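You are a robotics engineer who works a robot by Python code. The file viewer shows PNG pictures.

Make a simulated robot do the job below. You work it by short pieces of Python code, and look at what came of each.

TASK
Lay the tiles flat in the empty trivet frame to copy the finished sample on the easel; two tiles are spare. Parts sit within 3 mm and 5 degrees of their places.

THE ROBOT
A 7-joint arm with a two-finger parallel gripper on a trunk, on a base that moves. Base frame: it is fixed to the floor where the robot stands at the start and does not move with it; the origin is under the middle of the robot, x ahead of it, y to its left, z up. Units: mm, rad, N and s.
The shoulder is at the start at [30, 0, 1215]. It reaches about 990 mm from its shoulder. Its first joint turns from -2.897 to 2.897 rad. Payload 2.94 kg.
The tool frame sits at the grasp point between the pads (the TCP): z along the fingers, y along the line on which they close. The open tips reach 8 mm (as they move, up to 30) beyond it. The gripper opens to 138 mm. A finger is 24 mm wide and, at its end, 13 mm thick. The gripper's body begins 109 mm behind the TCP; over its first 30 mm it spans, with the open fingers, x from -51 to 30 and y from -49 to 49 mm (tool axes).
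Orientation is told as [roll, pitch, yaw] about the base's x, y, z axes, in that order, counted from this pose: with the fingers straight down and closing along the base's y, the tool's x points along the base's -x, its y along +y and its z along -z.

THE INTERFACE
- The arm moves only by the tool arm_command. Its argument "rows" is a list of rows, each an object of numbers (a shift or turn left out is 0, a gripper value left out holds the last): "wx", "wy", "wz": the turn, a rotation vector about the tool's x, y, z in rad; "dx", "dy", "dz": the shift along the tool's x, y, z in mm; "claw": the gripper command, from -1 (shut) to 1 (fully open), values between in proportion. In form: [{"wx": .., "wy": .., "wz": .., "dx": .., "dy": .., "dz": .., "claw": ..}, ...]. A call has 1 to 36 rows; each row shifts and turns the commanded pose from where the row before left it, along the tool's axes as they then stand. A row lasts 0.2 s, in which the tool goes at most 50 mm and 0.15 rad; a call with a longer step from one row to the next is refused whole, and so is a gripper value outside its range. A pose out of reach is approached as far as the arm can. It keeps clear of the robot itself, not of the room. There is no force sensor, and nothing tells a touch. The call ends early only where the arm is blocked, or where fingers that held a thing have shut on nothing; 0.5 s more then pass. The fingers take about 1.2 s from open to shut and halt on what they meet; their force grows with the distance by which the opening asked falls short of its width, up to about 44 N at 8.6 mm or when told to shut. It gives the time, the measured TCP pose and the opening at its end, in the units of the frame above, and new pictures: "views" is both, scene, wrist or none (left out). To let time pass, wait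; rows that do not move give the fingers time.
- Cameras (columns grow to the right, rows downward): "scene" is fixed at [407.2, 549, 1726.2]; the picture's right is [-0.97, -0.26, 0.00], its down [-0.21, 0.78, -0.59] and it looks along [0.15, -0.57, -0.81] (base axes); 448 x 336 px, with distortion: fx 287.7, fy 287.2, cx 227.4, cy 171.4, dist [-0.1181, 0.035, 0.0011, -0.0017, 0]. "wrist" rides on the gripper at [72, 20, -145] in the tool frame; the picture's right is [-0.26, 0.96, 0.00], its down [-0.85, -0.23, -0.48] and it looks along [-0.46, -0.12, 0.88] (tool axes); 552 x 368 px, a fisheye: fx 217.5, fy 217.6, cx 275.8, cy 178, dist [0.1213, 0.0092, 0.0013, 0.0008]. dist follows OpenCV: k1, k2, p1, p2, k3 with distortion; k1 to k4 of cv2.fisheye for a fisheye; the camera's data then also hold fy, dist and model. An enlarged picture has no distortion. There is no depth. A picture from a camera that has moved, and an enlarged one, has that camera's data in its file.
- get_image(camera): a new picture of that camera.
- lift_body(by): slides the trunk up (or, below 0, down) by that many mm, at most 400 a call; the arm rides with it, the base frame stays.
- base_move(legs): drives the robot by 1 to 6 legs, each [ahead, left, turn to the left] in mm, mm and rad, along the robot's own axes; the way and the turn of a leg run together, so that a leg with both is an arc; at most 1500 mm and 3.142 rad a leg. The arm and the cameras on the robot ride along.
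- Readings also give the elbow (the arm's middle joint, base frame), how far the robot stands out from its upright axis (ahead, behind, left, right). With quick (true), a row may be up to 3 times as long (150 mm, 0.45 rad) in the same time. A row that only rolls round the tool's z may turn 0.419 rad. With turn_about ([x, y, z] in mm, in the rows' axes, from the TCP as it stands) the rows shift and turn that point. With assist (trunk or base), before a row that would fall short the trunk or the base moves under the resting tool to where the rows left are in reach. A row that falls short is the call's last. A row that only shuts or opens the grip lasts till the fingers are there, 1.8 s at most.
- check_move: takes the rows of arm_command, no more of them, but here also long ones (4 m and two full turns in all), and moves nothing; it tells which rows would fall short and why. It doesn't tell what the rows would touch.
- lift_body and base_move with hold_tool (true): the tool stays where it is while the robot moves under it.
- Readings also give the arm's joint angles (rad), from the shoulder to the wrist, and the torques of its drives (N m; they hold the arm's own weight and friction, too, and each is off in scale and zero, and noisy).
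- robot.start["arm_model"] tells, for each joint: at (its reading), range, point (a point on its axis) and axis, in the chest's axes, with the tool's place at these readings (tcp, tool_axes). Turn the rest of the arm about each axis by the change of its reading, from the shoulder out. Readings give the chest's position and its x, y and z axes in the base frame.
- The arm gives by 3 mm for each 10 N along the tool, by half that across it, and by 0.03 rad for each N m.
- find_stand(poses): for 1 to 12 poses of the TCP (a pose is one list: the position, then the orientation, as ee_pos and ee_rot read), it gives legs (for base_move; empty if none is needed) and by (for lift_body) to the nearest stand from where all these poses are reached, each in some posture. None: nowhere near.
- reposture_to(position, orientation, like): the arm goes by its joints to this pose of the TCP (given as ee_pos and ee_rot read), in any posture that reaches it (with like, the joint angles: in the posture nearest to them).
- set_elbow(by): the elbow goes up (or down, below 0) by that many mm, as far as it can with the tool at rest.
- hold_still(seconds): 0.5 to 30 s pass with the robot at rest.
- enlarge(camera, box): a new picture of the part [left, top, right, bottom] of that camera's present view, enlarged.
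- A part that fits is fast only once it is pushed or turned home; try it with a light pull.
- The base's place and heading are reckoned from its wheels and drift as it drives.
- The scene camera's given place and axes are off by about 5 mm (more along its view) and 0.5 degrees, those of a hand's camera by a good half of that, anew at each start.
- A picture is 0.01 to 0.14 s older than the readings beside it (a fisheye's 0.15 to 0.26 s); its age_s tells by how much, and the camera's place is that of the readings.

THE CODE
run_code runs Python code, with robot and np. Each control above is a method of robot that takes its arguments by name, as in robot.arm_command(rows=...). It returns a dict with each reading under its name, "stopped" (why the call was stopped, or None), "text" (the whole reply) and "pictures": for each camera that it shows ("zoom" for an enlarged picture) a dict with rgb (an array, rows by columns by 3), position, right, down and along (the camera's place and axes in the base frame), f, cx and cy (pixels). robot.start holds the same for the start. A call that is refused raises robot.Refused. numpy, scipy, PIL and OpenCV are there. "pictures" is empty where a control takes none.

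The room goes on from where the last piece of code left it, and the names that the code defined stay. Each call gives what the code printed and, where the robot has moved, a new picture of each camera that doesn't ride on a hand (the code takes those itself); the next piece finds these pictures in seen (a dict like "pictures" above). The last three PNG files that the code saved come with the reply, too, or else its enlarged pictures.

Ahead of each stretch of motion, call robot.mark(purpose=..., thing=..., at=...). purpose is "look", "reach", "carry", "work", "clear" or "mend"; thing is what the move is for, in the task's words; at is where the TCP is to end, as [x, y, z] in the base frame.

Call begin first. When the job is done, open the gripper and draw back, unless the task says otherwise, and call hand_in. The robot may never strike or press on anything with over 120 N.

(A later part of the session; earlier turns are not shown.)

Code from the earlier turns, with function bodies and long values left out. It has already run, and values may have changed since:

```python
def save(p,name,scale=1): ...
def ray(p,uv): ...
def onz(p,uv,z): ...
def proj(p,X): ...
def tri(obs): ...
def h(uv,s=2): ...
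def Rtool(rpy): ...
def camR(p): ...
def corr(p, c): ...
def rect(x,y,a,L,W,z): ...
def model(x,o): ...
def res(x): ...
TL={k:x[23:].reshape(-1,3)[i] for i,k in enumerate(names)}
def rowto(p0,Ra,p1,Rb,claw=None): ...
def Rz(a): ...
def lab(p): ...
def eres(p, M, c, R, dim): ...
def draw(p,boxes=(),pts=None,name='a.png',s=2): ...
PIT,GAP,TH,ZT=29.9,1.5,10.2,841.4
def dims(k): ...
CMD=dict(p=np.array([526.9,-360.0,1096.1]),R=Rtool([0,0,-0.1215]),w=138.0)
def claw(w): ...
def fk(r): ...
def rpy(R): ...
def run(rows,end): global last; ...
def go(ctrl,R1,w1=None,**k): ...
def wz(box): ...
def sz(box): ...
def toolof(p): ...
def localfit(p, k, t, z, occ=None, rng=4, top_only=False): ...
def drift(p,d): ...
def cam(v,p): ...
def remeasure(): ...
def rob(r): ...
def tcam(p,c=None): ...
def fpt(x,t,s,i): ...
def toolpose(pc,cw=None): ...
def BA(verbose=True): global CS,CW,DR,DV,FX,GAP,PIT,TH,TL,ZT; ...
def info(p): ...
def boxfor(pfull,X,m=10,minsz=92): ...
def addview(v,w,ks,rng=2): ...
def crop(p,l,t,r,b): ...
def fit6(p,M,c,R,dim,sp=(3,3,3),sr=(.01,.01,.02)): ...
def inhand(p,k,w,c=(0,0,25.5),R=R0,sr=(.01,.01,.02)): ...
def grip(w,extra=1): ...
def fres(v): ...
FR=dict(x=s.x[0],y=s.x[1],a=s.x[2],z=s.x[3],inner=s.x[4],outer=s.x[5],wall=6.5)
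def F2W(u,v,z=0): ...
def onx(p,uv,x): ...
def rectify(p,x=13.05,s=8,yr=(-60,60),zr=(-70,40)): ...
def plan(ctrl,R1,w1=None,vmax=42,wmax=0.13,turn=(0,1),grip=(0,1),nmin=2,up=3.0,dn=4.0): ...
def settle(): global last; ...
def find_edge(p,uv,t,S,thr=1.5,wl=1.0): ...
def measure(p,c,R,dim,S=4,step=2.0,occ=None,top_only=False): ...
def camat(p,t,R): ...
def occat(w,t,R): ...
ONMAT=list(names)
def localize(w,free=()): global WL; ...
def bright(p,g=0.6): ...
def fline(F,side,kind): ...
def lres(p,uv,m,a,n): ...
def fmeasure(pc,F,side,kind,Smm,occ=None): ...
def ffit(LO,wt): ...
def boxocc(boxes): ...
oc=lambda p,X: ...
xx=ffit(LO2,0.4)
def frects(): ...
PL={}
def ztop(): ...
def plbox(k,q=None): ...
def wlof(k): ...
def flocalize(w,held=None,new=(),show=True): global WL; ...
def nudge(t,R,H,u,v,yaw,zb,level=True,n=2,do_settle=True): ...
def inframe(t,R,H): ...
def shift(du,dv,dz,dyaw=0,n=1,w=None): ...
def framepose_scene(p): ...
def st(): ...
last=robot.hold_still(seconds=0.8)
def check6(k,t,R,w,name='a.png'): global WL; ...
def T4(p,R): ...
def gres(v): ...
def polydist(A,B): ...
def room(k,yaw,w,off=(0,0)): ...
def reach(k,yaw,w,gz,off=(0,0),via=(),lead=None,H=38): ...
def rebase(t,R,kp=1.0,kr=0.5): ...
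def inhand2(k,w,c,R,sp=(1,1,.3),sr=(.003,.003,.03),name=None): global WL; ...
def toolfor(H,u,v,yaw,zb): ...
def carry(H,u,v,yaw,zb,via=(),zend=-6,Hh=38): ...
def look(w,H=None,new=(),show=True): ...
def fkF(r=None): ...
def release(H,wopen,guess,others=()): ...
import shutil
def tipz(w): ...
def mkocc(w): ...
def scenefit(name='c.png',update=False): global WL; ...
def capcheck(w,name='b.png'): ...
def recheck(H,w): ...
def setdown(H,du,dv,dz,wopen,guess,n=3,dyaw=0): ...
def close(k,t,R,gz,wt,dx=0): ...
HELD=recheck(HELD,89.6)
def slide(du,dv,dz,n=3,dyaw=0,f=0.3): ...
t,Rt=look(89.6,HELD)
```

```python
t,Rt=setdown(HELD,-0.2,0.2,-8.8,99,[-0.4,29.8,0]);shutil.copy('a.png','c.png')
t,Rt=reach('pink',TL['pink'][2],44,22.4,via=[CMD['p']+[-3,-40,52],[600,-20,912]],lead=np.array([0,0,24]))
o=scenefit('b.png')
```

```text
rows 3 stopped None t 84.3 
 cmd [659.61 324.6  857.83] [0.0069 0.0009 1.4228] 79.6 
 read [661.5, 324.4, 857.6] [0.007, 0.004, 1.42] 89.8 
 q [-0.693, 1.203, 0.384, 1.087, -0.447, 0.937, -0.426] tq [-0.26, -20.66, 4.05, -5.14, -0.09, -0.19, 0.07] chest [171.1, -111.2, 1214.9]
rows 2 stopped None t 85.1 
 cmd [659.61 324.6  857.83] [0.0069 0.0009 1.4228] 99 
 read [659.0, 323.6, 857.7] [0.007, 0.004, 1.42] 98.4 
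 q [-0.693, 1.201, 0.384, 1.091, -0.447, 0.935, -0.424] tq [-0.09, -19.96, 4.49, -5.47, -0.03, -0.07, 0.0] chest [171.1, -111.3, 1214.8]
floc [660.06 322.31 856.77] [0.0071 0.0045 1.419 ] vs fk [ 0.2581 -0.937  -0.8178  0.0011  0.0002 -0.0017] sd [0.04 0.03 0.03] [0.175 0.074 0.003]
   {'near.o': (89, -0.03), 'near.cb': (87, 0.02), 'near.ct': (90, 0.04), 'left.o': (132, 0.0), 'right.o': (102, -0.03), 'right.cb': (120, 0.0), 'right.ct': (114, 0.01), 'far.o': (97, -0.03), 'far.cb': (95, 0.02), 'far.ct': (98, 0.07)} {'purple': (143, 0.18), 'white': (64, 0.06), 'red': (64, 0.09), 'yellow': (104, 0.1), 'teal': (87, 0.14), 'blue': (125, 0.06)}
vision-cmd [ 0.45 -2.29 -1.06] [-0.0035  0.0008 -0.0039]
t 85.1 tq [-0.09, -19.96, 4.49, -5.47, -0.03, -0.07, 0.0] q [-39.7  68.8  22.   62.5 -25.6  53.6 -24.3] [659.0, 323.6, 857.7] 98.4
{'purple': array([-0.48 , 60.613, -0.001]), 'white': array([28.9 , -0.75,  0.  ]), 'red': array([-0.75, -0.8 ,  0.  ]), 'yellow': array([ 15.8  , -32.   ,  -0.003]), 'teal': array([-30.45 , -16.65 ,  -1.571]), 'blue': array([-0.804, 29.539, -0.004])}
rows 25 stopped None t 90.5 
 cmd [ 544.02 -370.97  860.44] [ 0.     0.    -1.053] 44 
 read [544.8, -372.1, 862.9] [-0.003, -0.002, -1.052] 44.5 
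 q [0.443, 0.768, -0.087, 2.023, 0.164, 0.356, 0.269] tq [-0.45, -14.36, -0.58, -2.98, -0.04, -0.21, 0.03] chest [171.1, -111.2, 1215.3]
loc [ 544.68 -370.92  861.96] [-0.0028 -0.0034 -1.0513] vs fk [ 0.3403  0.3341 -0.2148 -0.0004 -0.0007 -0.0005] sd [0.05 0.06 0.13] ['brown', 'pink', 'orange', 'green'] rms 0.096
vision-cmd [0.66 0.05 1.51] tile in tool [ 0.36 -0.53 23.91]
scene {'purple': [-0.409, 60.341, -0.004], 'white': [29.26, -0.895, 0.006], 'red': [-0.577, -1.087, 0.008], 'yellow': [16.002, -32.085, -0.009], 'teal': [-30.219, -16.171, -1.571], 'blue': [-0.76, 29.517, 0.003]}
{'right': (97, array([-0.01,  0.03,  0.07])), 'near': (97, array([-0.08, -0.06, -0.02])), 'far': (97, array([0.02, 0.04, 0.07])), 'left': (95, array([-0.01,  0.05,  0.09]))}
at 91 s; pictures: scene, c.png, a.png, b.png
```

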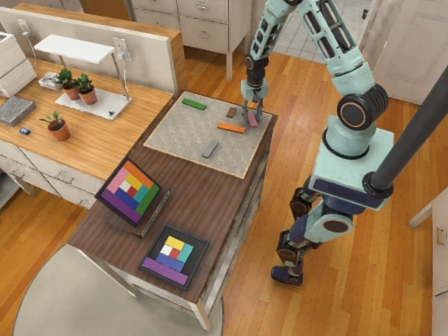

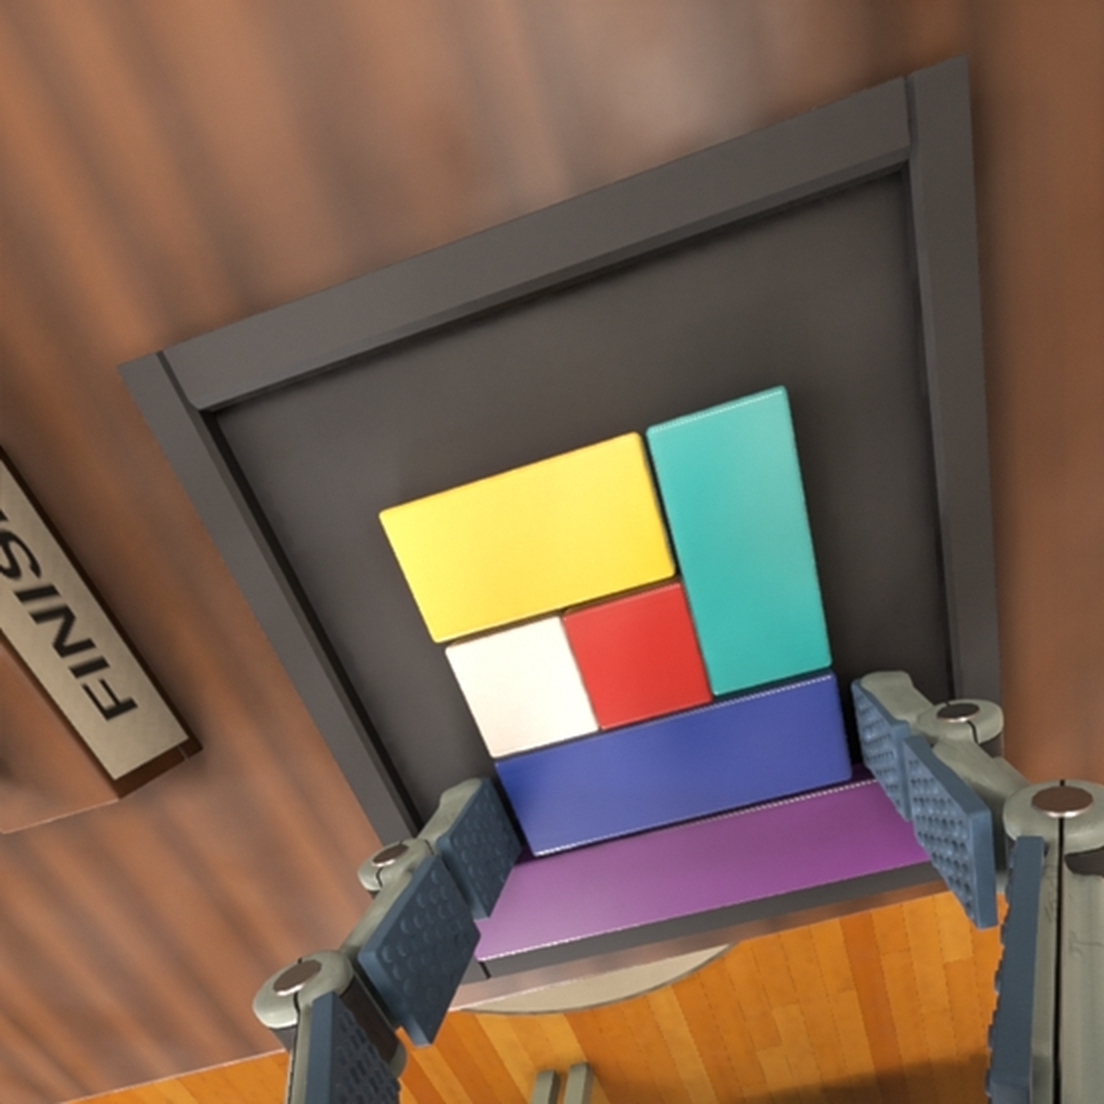

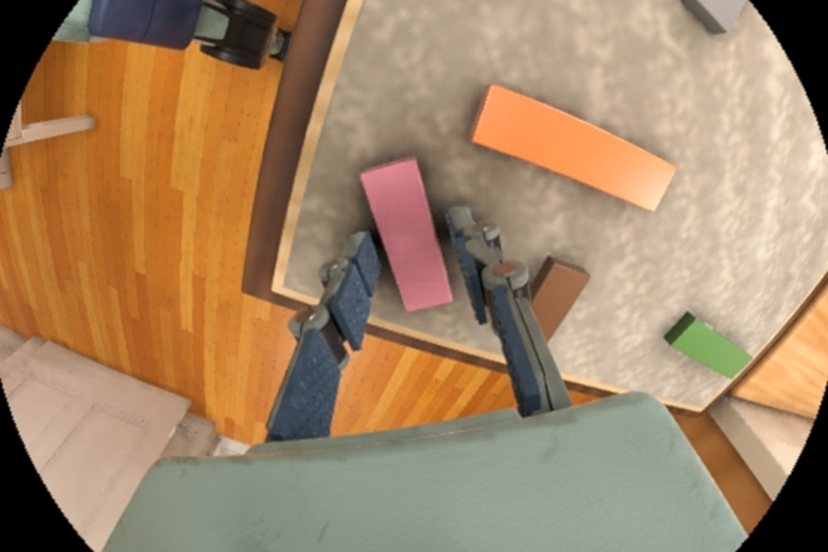

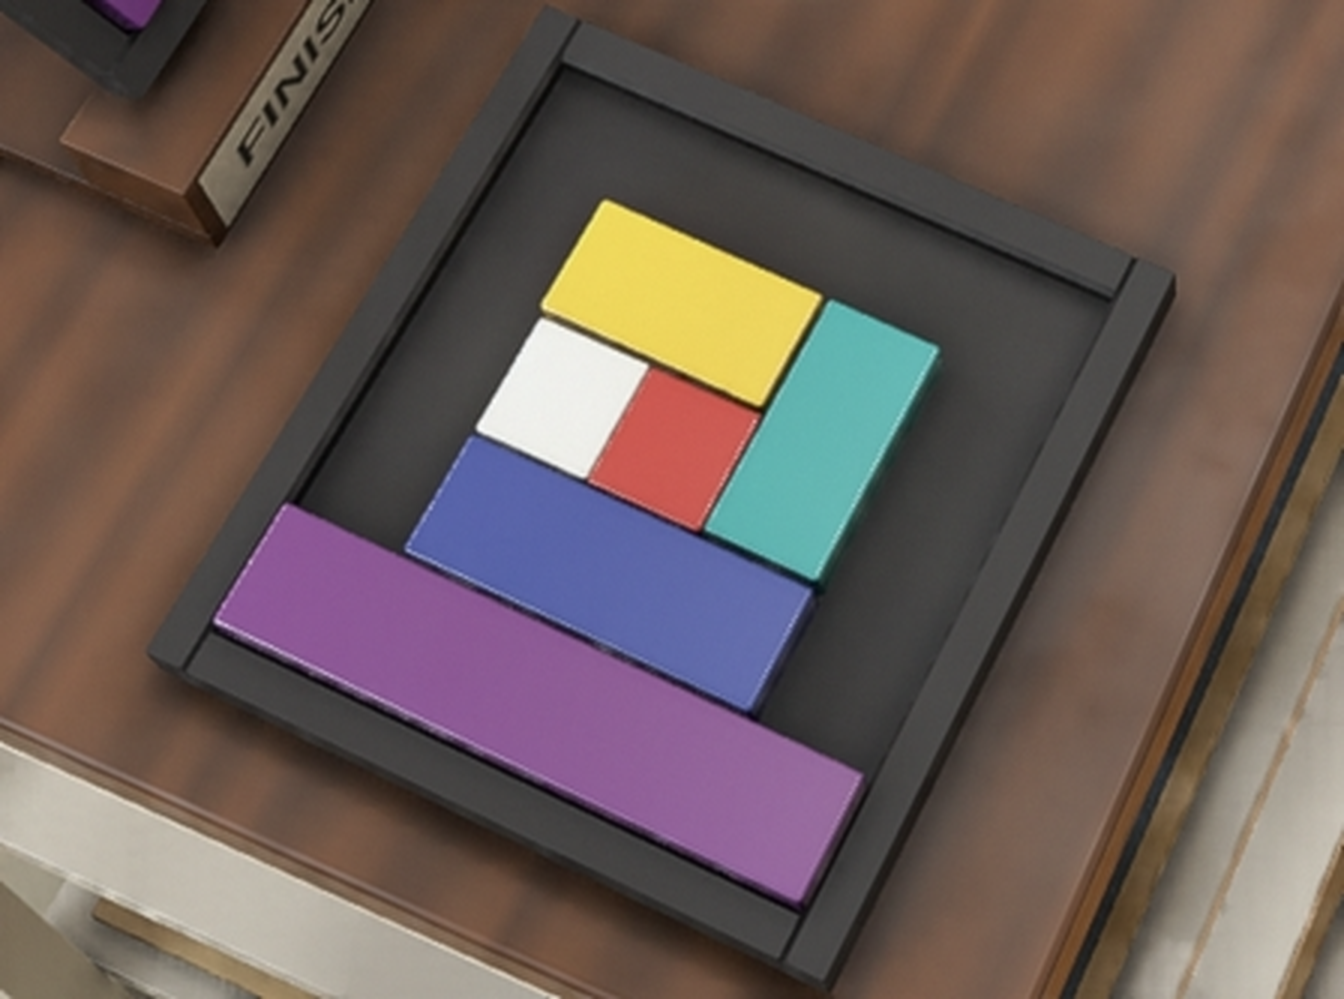

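```python
PL['teal'][1]=-16.3
HELD=close('pink',t,Rt,22.2,29.6)
assert HELD[1][2]<22.9
FOFF=np.array([0.5,-1.1,-1.5])
carry(HELD,62.2,-1.5,-np.pi/2,8.0,via=[[620,-20,912]],Hh=30)
HELD=recheck(HELD,29.6)
t,Rt=look(29.6,HELD,new=('yellow',));print(PL['yellow'])
```

```text
rows 3 stopped None t 92.0 
 cmd [ 544.42 -370.94  859.64] [-0.0008 -0.001  -1.0525] 19.6 
 read [544.5, -372.3, 859.7] [-0.002, -0.004, -1.052] 29.5 
 q [0.445, 0.771, -0.086, 2.025, 0.166, 0.351, 0.269] tq [-0.03, -14.54, -0.77, -2.96, -0.05, -0.1, 0.01] chest [171.1, -111.3, 1215.3]
loc [ 544.56 -370.95  860.81] [-0.002  -0.0031 -1.0513] vs fk [ 0.3639  0.0013  0.1607 -0.0007 -0.0006  0.0016] sd [0.11 0.06 0.19] ['brown', 'pink', 'orange', 'green'] rms 0.124
tile in tool [ 0.29  0.03 22.76]
in hand [ 0.31  0.03 22.75] moved [ 0.01  0.03 -0.02] [-0.     -0.0001  0.0002] rms 0.02 [0.04 0.03 0.05] 0.0009 [26  0 43  0 21  0 24]
rows 19 stopped None t 96.2 
 cmd [716.25 280.13 877.33] [-0.0035 -0.0026 -1.727 ] 19.6 
 read [718.6, 281.8, 877.0] [-0.001, 0.002, -1.73] 29.5 
 q [-0.967, 1.208, -0.401, 1.016, 0.452, 0.995, 2.168] tq [-0.33, -20.65, -4.38, -5.82, -0.13, -0.04, 0.06] chest [171.2, -111.2, 1215.3]
in hand [ 0.29 -0.05 22.71] moved [-0.02 -0.07 -0.04] [-0.     -0.0002 -0.0011] rms 0.12 [0.04 0.04 0.05] 0.0011 [11  0 43  0 21  0 24]
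floc [718.52 280.2  875.99] [ 0.0011  0.0002 -1.7308] vs fk [ 0.0943  0.7391 -0.0822 -0.     -0.0005 -0.0014] sd [0.05 0.05 0.06] [0.424 0.422 0.015]
   {'near.o': (197, -0.05), 'near.cb': (162, 0.01), 'near.ct': (152, 0.09), 'left.o': (158, 0.03), 'left.ct': (159, -0.07), 'right.o': (49, -0.06), 'right.cb': (47, -0.01), 'right.ct': (47, 0.04), 'far.o': (63, 0.02), 'far.ct': (19, -0.11)} {'purple': (218, 0.17), 'white': (22, 0.33), 'red': (39, 0.35), 'yellow': (6, 0.02), 'teal': (77, 0.07), 'blue': (101, 0.24)}
vision-cmd [ 2.27  0.08 -1.34] [ 0.0021 -0.005  -0.0038]
t 96.7 tq [-0.12, -20.95, -4.27, -5.66, -0.02, -0.14, 0.01] q [-55.4  69.2 -23.   58.2  25.8  57.  124.2] [718.5, 281.5, 877.1] 29.5
tile u,v [63.77 -0.01] bottom over rim 8.20 rpy [ 0.0031  0.0031 -1.5744] tips over rim 10.54
[ 15.6314 -31.6692  -0.0116]
at 97 s; pictures: scene, b.png, a.png
```

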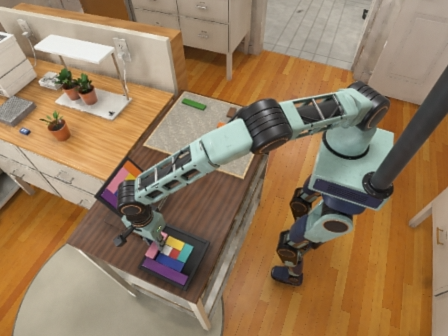

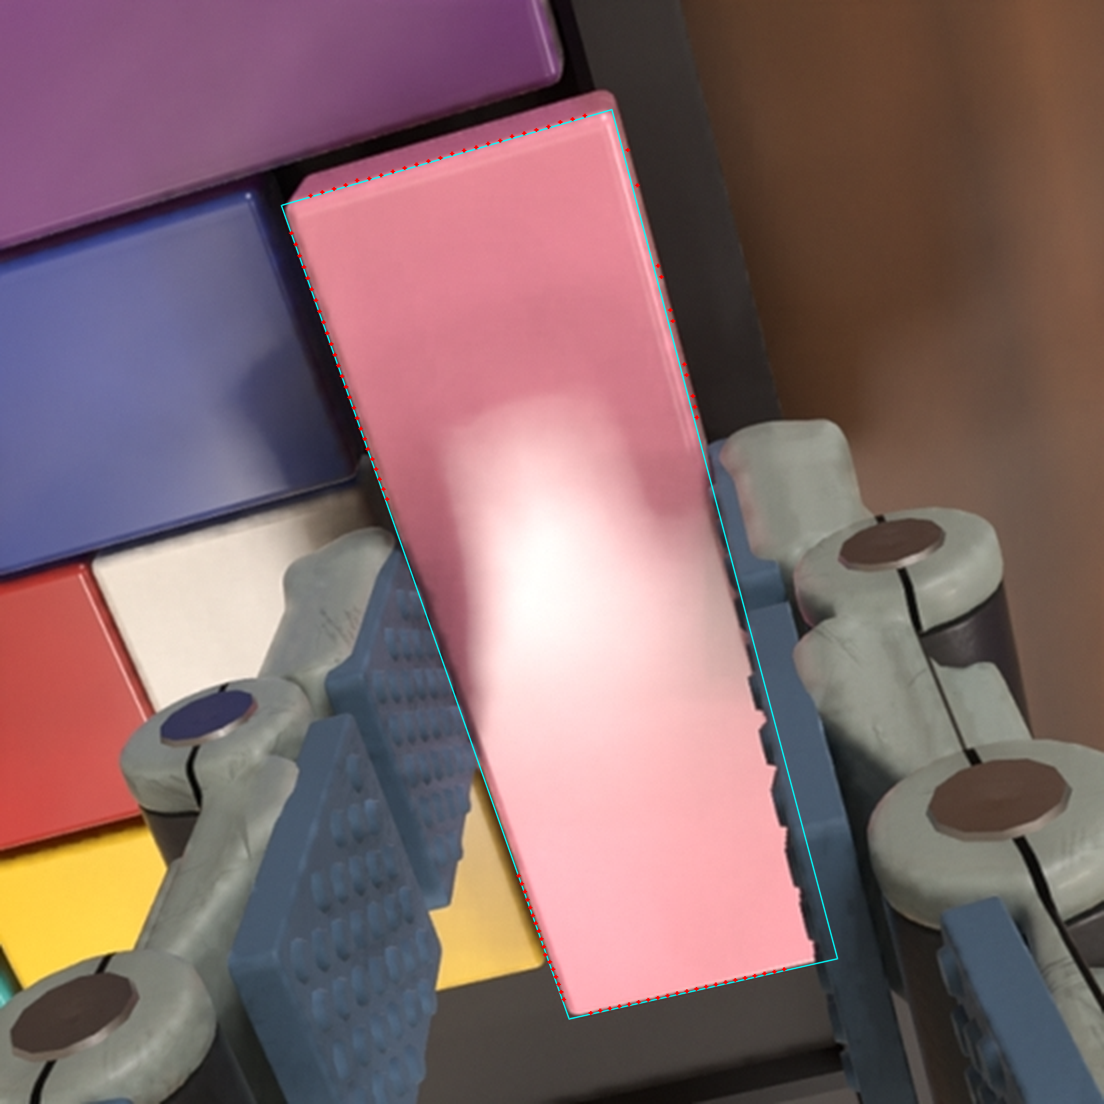

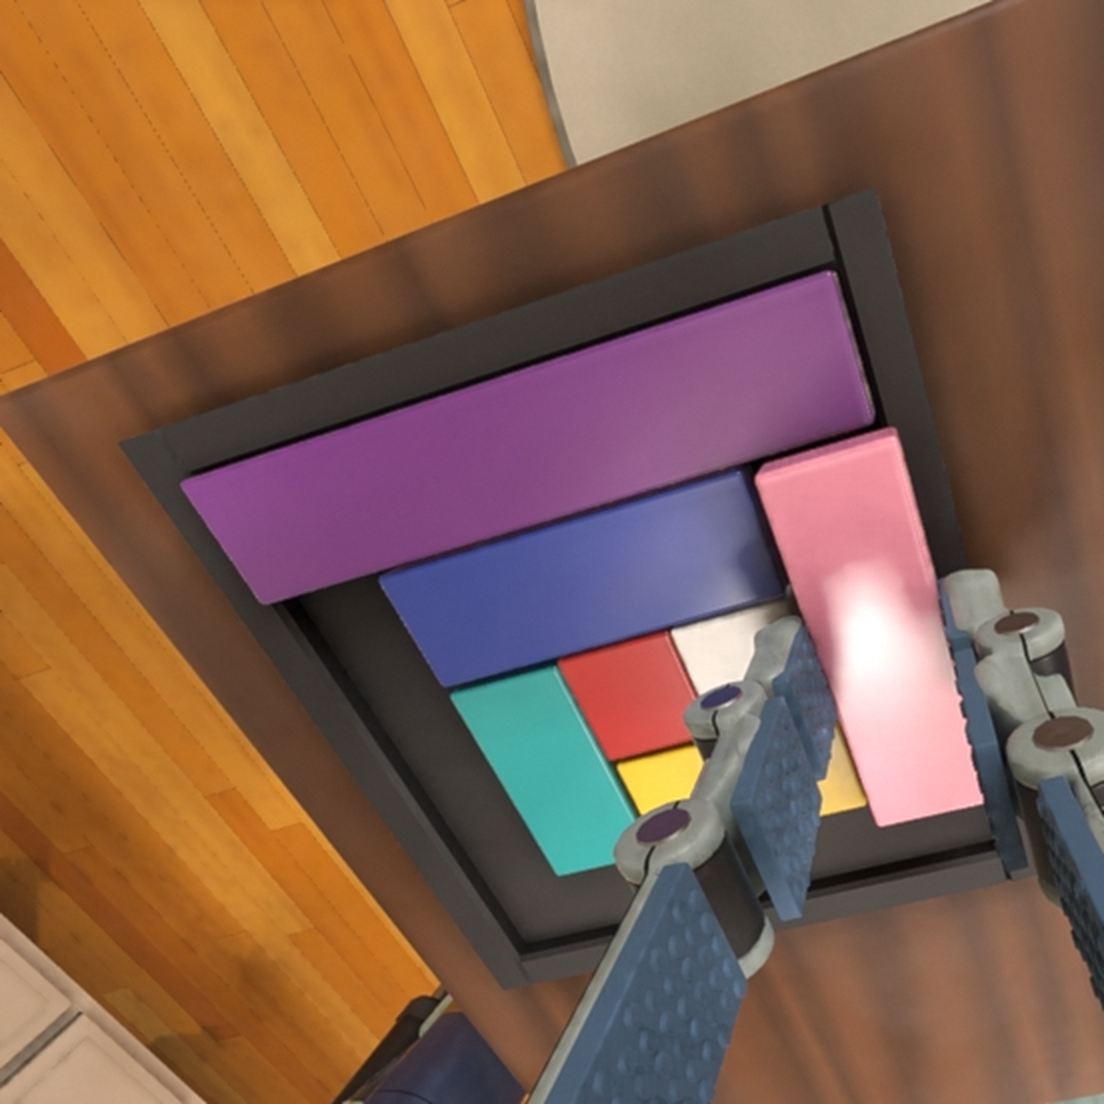

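```python
PL['yellow']=np.array([15.8,-32.0,-0.003])
def steps(L,w=None):
    rows=[];p,R=CMD['p'],CMD['R']
    for du,dv,dz,*y in L:
        q=p+Rz(FR['a'])@[du,dv,dz];Q=Rz(y[0] if y else 0)@R;rows.append(rowto(p,R,q,Q,claw(CMD['w'])));p,R=q,Q
    run(rows,dict(p=p,R=R))
steps([(-0.5,-0.5,-2.5,0.001),(-0.4,-0.1,-1.8),(-0.7,0.1,-0.4),(-1.3,0.3,0),(-0.7,0.1,0)]);settle()
t,Rt=look(29.6,HELD)
wf=robot.get_image(camera='wrist')['pictures']['wrist']
p=camat(wz(boxfor(wf,rect(*F2W(55,0)[:2],FR['a'],50,100,840))),t,Rt)
def tops(): return [rect(*plbox(k)[0][:2],FR['a']+PL[k][2],*dims(k)[:2],ztop()) for k in PL]
draw(p,tops(),name='b.png');draw(drift(cam('s',sz([137,222,213,291])),xx[12:15]),tops(),name='c.png',s=3)
```

```text
rows 5 stopped None t 98.0 
 cmd [712.68 280.59 872.63] [-0.0035 -0.0026 -1.726 ] 19.6 
 read [712.5, 279.2, 872.0] [-0.001, 0.0, -1.73] 29.5 
 q [-0.974, 1.203, -0.398, 1.044, 0.454, 0.972, 2.164] tq [-0.61, -21.1, -4.35, -5.34, -0.04, -0.18, 0.05] chest [171.2, -111.2, 1215.3]
floc [713.51 278.96 870.61] [-0.0003  0.0007 -1.7308] vs fk [ 0.0411  0.0134 -0.5401 -0.0009  0.0013 -0.001 ] sd [0.04 0.04 0.05] []
   {'near.o': (191, -0.04), 'near.cb': (157, -0.0), 'near.ct': (133, 0.09), 'left.o': (153, 0.03), 'left.ct': (156, -0.06), 'right.o': (55, -0.05), 'right.cb': (48, 0.01), 'right.ct': (49, 0.06), 'far.o': (61, 0.04), 'far.ct': (61, -0.06)} {'purple': (224, 0.14), 'white': (21, 0.27), 'red': (39, 0.38), 'teal': (74, 0.07), 'blue': (89, 0.24)}
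vision-cmd [ 0.83 -1.63 -2.02] [ 0.0028 -0.0037 -0.0048]
t 98.5 tq [-0.02, -20.78, -4.24, -5.69, -0.01, -0.11, 0.0] q [-55.8  68.9 -22.8  59.8  26.   55.7 124. ] [712.4, 279.2, 872.1] 29.5
tile u,v [58.97 -2.  ] bottom over rim 2.82 rpy [ 0.0016  0.0036 -1.5744] tips over rim 5.16
at 99 s; pictures: scene, a.png, b.png, c.png
```

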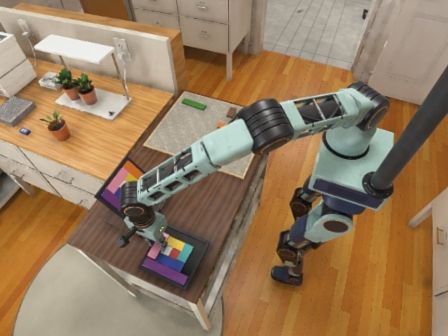

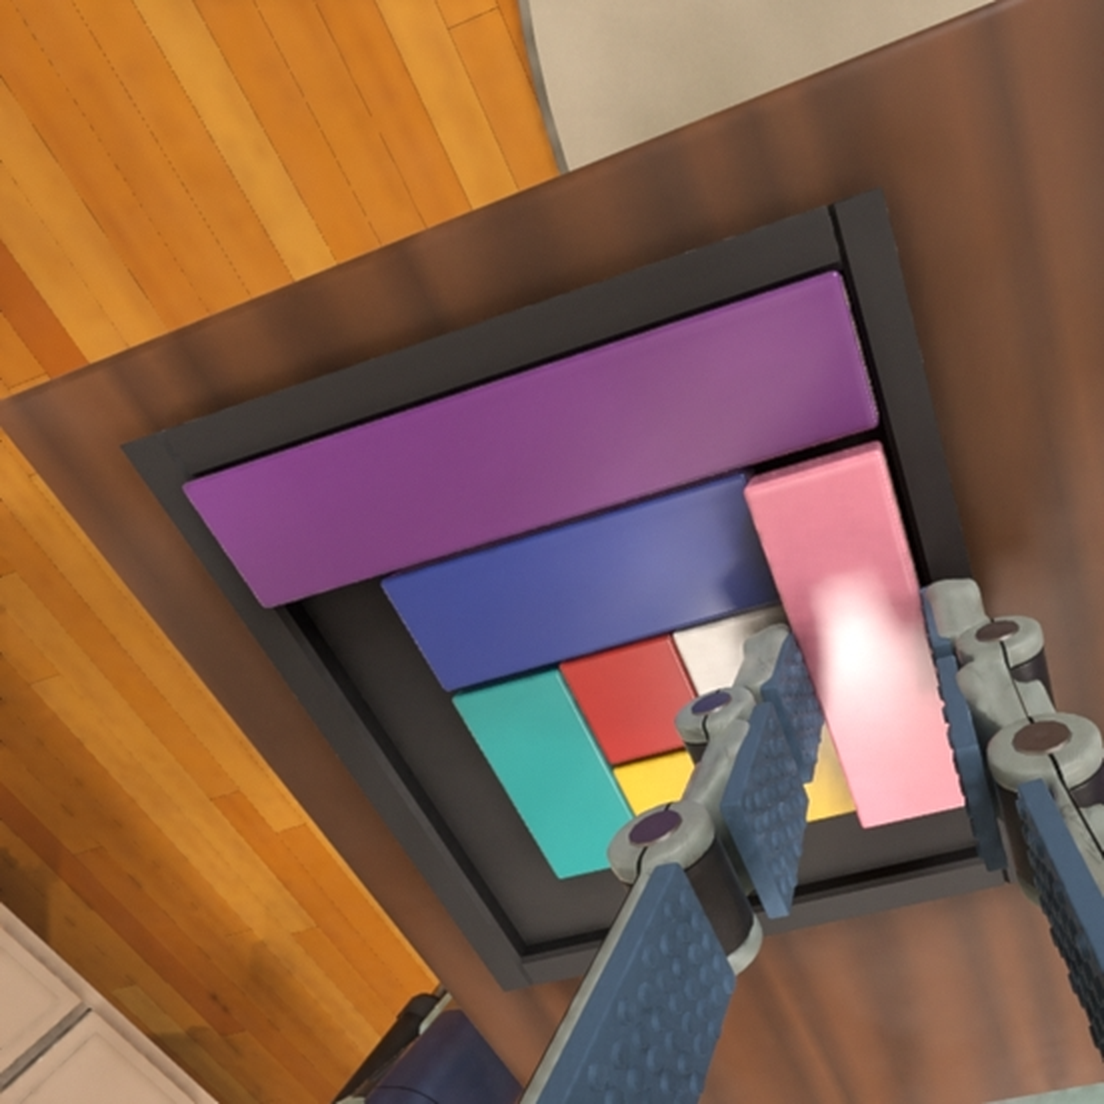

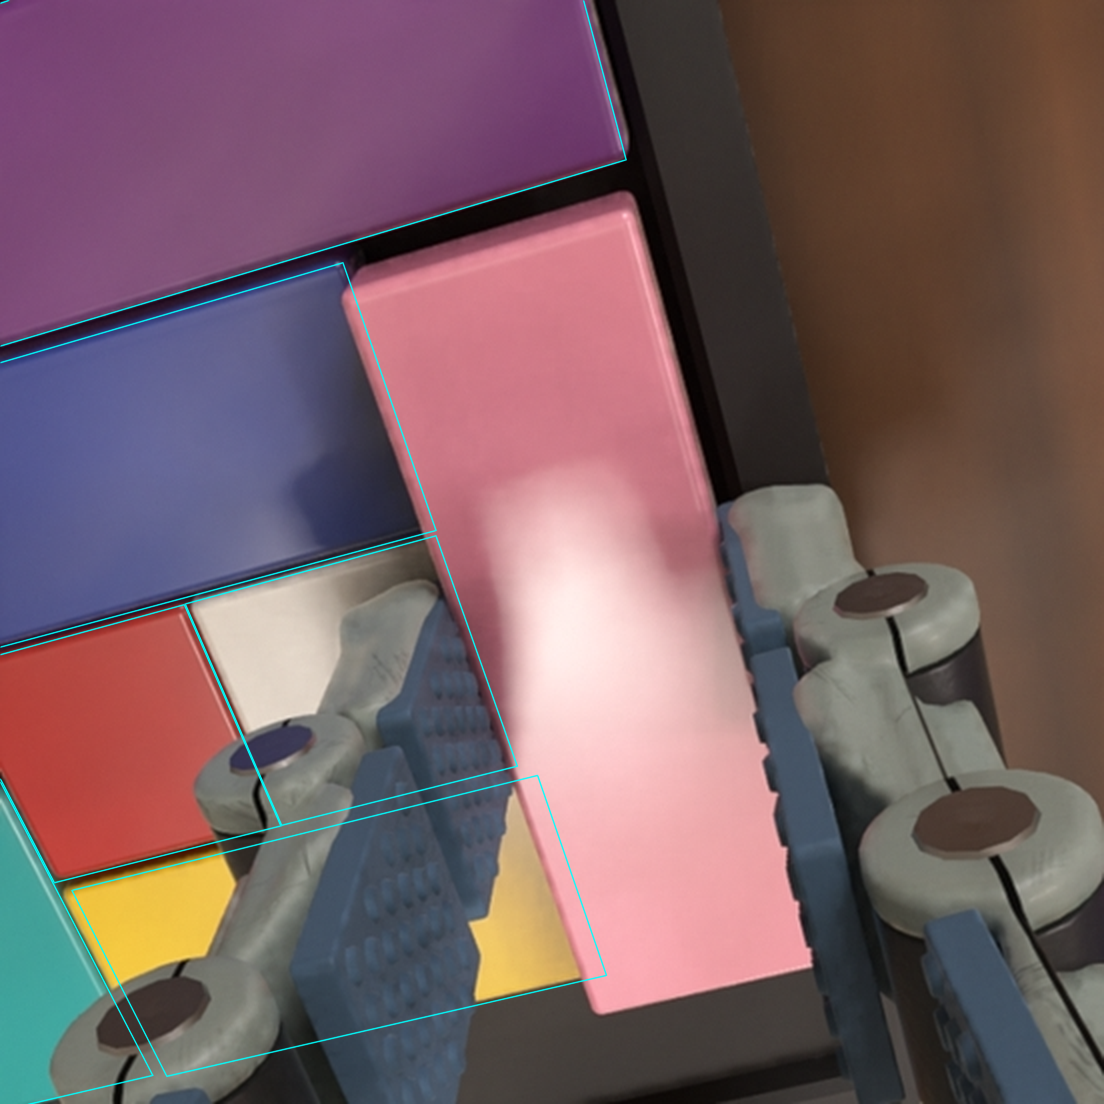

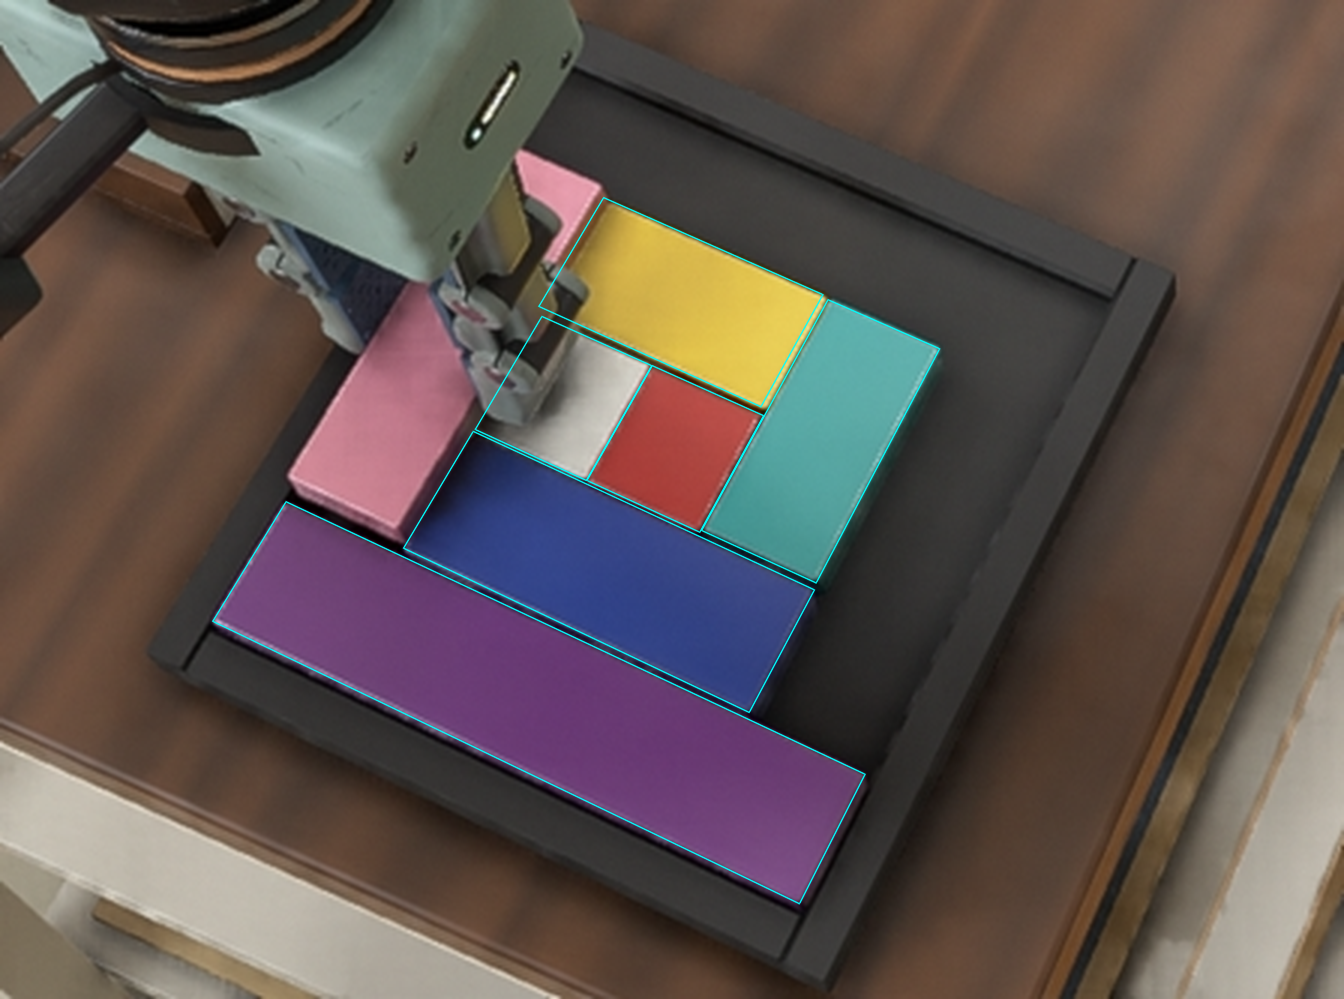

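```python
PL['yellow']=np.array([14.4,-32.0,-0.003])
steps([(0.6,0.8,0.4)])
t,Rt=release(HELD,36,[59.5,-1.4,-np.pi/2])
draw(drift(cam('s',sz([137,222,213,291])),xx[12:15]),tops(),name='c.png',s=3)
```

```text
rows 1 stopped None t 99.0 
 cmd [713.4  281.28 873.03] [-0.0035 -0.0026 -1.726 ] 19.6 
 read [714.0, 280.8, 870.6] [-0.001, 0.0, -1.73] 29.5 
 q [-0.972, 1.206, -0.398, 1.037, 0.452, 0.976, 2.166] tq [0.56, -20.52, -4.31, -5.63, -0.06, -0.09, -0.02] chest [171.2, -111.2, 1215.3]
rows 2 stopped None t 100.2 
 cmd [713.4  281.28 873.03] [-0.0035 -0.0026 -1.726 ] 36 
 read [714.1, 280.7, 870.6] [-0.009, -0.002, -1.73] 35.7 
 q [-0.967, 1.213, -0.396, 1.021, 0.452, 0.991, 2.166] tq [-0.17, -20.48, -4.09, -5.38, -0.04, -0.15, 0.01] chest [171.1, -111.3, 1215.3]
floc [714.6  279.13 870.57] [-0.0088 -0.0029 -1.731 ] vs fk [ 0.0072  0.0778 -0.09   -0.0006  0.0014 -0.0023] sd [0.04 0.04 0.05] [0.13  0.145 0.005]
   {'near.o': (195, -0.04), 'near.cb': (151, -0.01), 'near.ct': (144, 0.08), 'left.o': (155, 0.03), 'left.ct': (157, -0.06), 'right.o': (63, -0.04), 'right.cb': (57, 0.0), 'right.ct': (58, 0.06), 'far.o': (61, 0.05), 'far.ct': (61, -0.06)} {'purple': (224, 0.13), 'white': (22, 0.32), 'red': (38, 0.35), 'yellow': (21, 0.02), 'teal': (69, 0.1), 'blue': (101, 0.23), 'pink': (98, 0.12)}
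vision-cmd [ 1.2  -2.15 -2.45] [ 0.0006  0.0053 -0.005 ]
t 100.2 tq [-0.17, -20.48, -4.09, -5.38, -0.04, -0.15, 0.01] q [-55.4  69.5 -22.7  58.5  25.9  56.8 124.1] [714.1, 280.7, 870.6] 35.7
{'purple': array([-0.48 , 60.613, -0.001]), 'white': array([28.9 , -0.75,  0.  ]), 'red': array([-0.75, -0.8 ,  0.  ]), 'yellow': array([ 14.4  , -32.   ,  -0.003]), 'teal': array([-30.45 , -16.3  ,  -1.571]), 'blue': array([-0.804, 29.539, -0.004]), 'pink': array([59.688, -1.972, -1.586])}
at 100 s; pictures: scene, a.png, c.png
```

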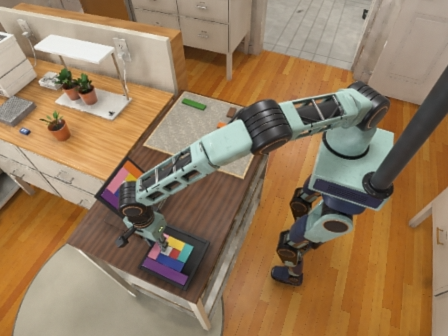

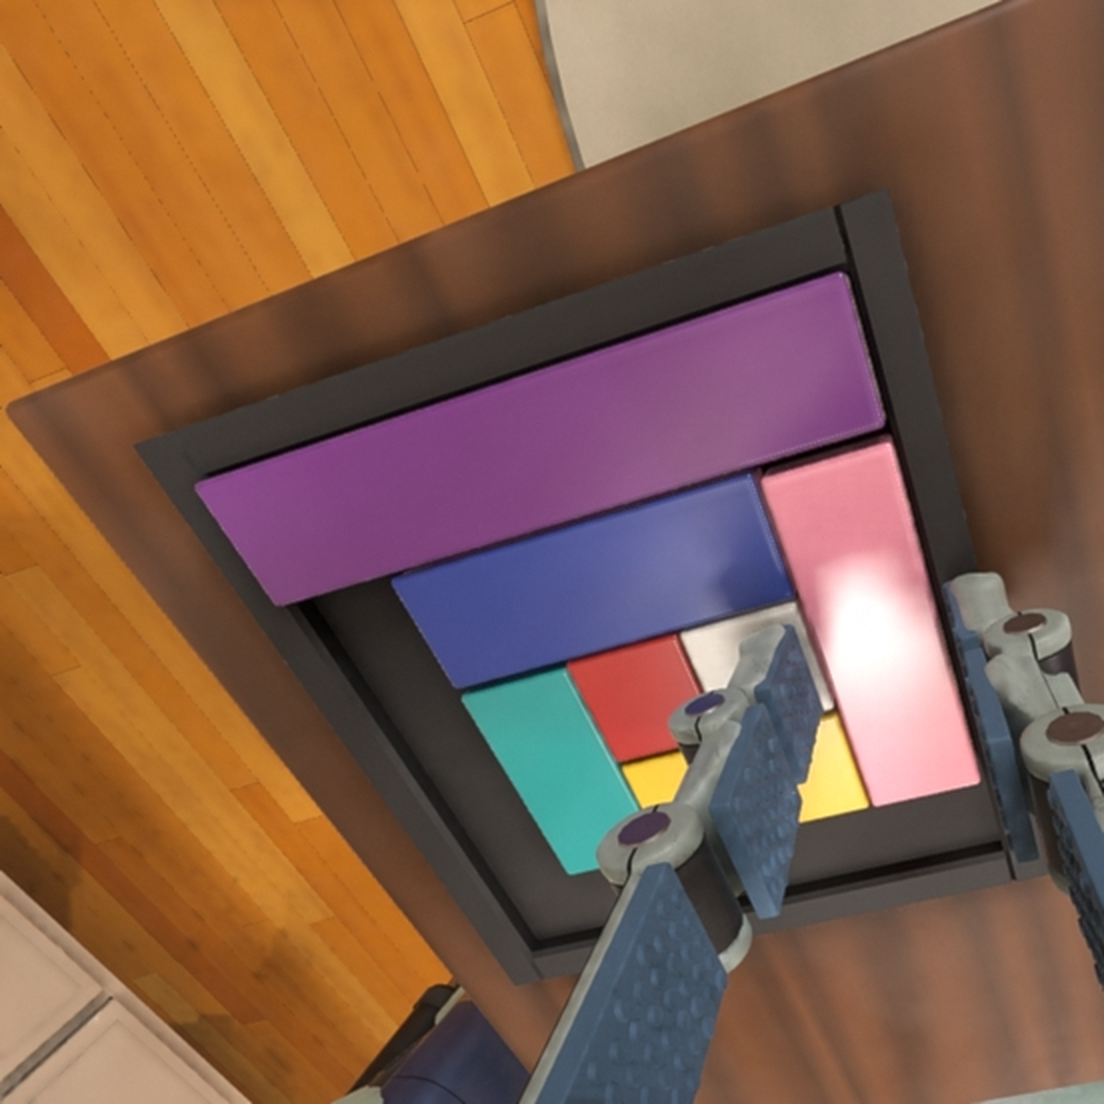

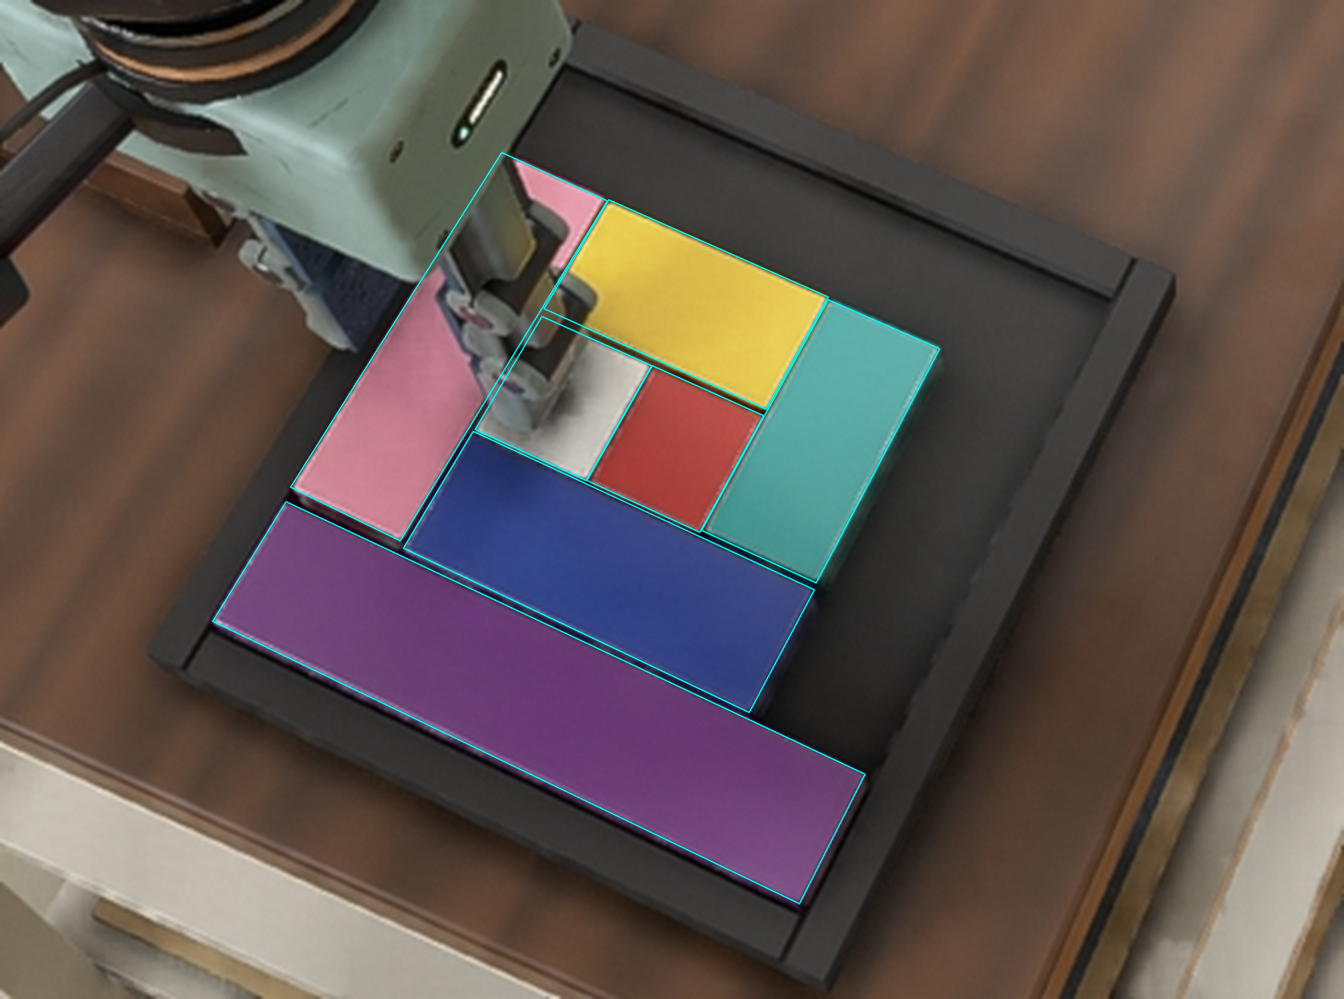

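```python
t,Rt=reach('orange',TL['orange'][2]-np.pi/2,131,8.7,via=[[655,60,905]],lead=np.array([0,0,28]))
capcheck(last['width']);o=scenefit();print(tipz(119.6))
```

```text
rows 17 stopped None t 104.0 
 cmd [ 619.7  -296.95  846.74] [ 0.      0.     -1.6083] 131 
 read [620.9, -299.7, 845.4] [-0.001, -0.001, -1.611] 130.4 
 q [0.108, 0.859, -0.222, 1.913, 0.426, 0.415, 0.841] tq [0.04, -15.95, -1.93, -3.06, 0.02, -0.19, -0.01] chest [171.2, -111.4, 1215.3]
loc [ 619.42 -297.96  846.2 ] [ 0.0016  0.0002 -1.6106] vs fk [-0.4032  0.0762 -0.1329  0.0005  0.0006  0.0003] sd [0.08 0.08 0.16] ['brown', 'orange', 'green'] rms 0.117
vision-cmd [-0.29 -1.01 -0.55] tile in tool [1.02 0.23 8.15]
scene {'purple': [-0.418, 60.283, -0.004], 'white': [29.185, -0.905, 0.008], 'red': [-0.811, -1.088, 0.006], 'yellow': [14.772, -31.939, -0.008], 'teal': [-30.567, -16.177, -1.568], 'blue': [-0.561, 29.478, 0.004], 'pink': [60.05, -2.501, -1.573]}
{'right': (97, array([-0.  ,  0.03,  0.06])), 'near': (97, array([-0.08, -0.06, -0.02])), 'far': (97, array([0.02, 0.05, 0.09])), 'left': (96, array([-0.03,  0.03,  0.09]))}
18.623673957959568
at 104 s; pictures: scene, a.png, b.png, c.png
```

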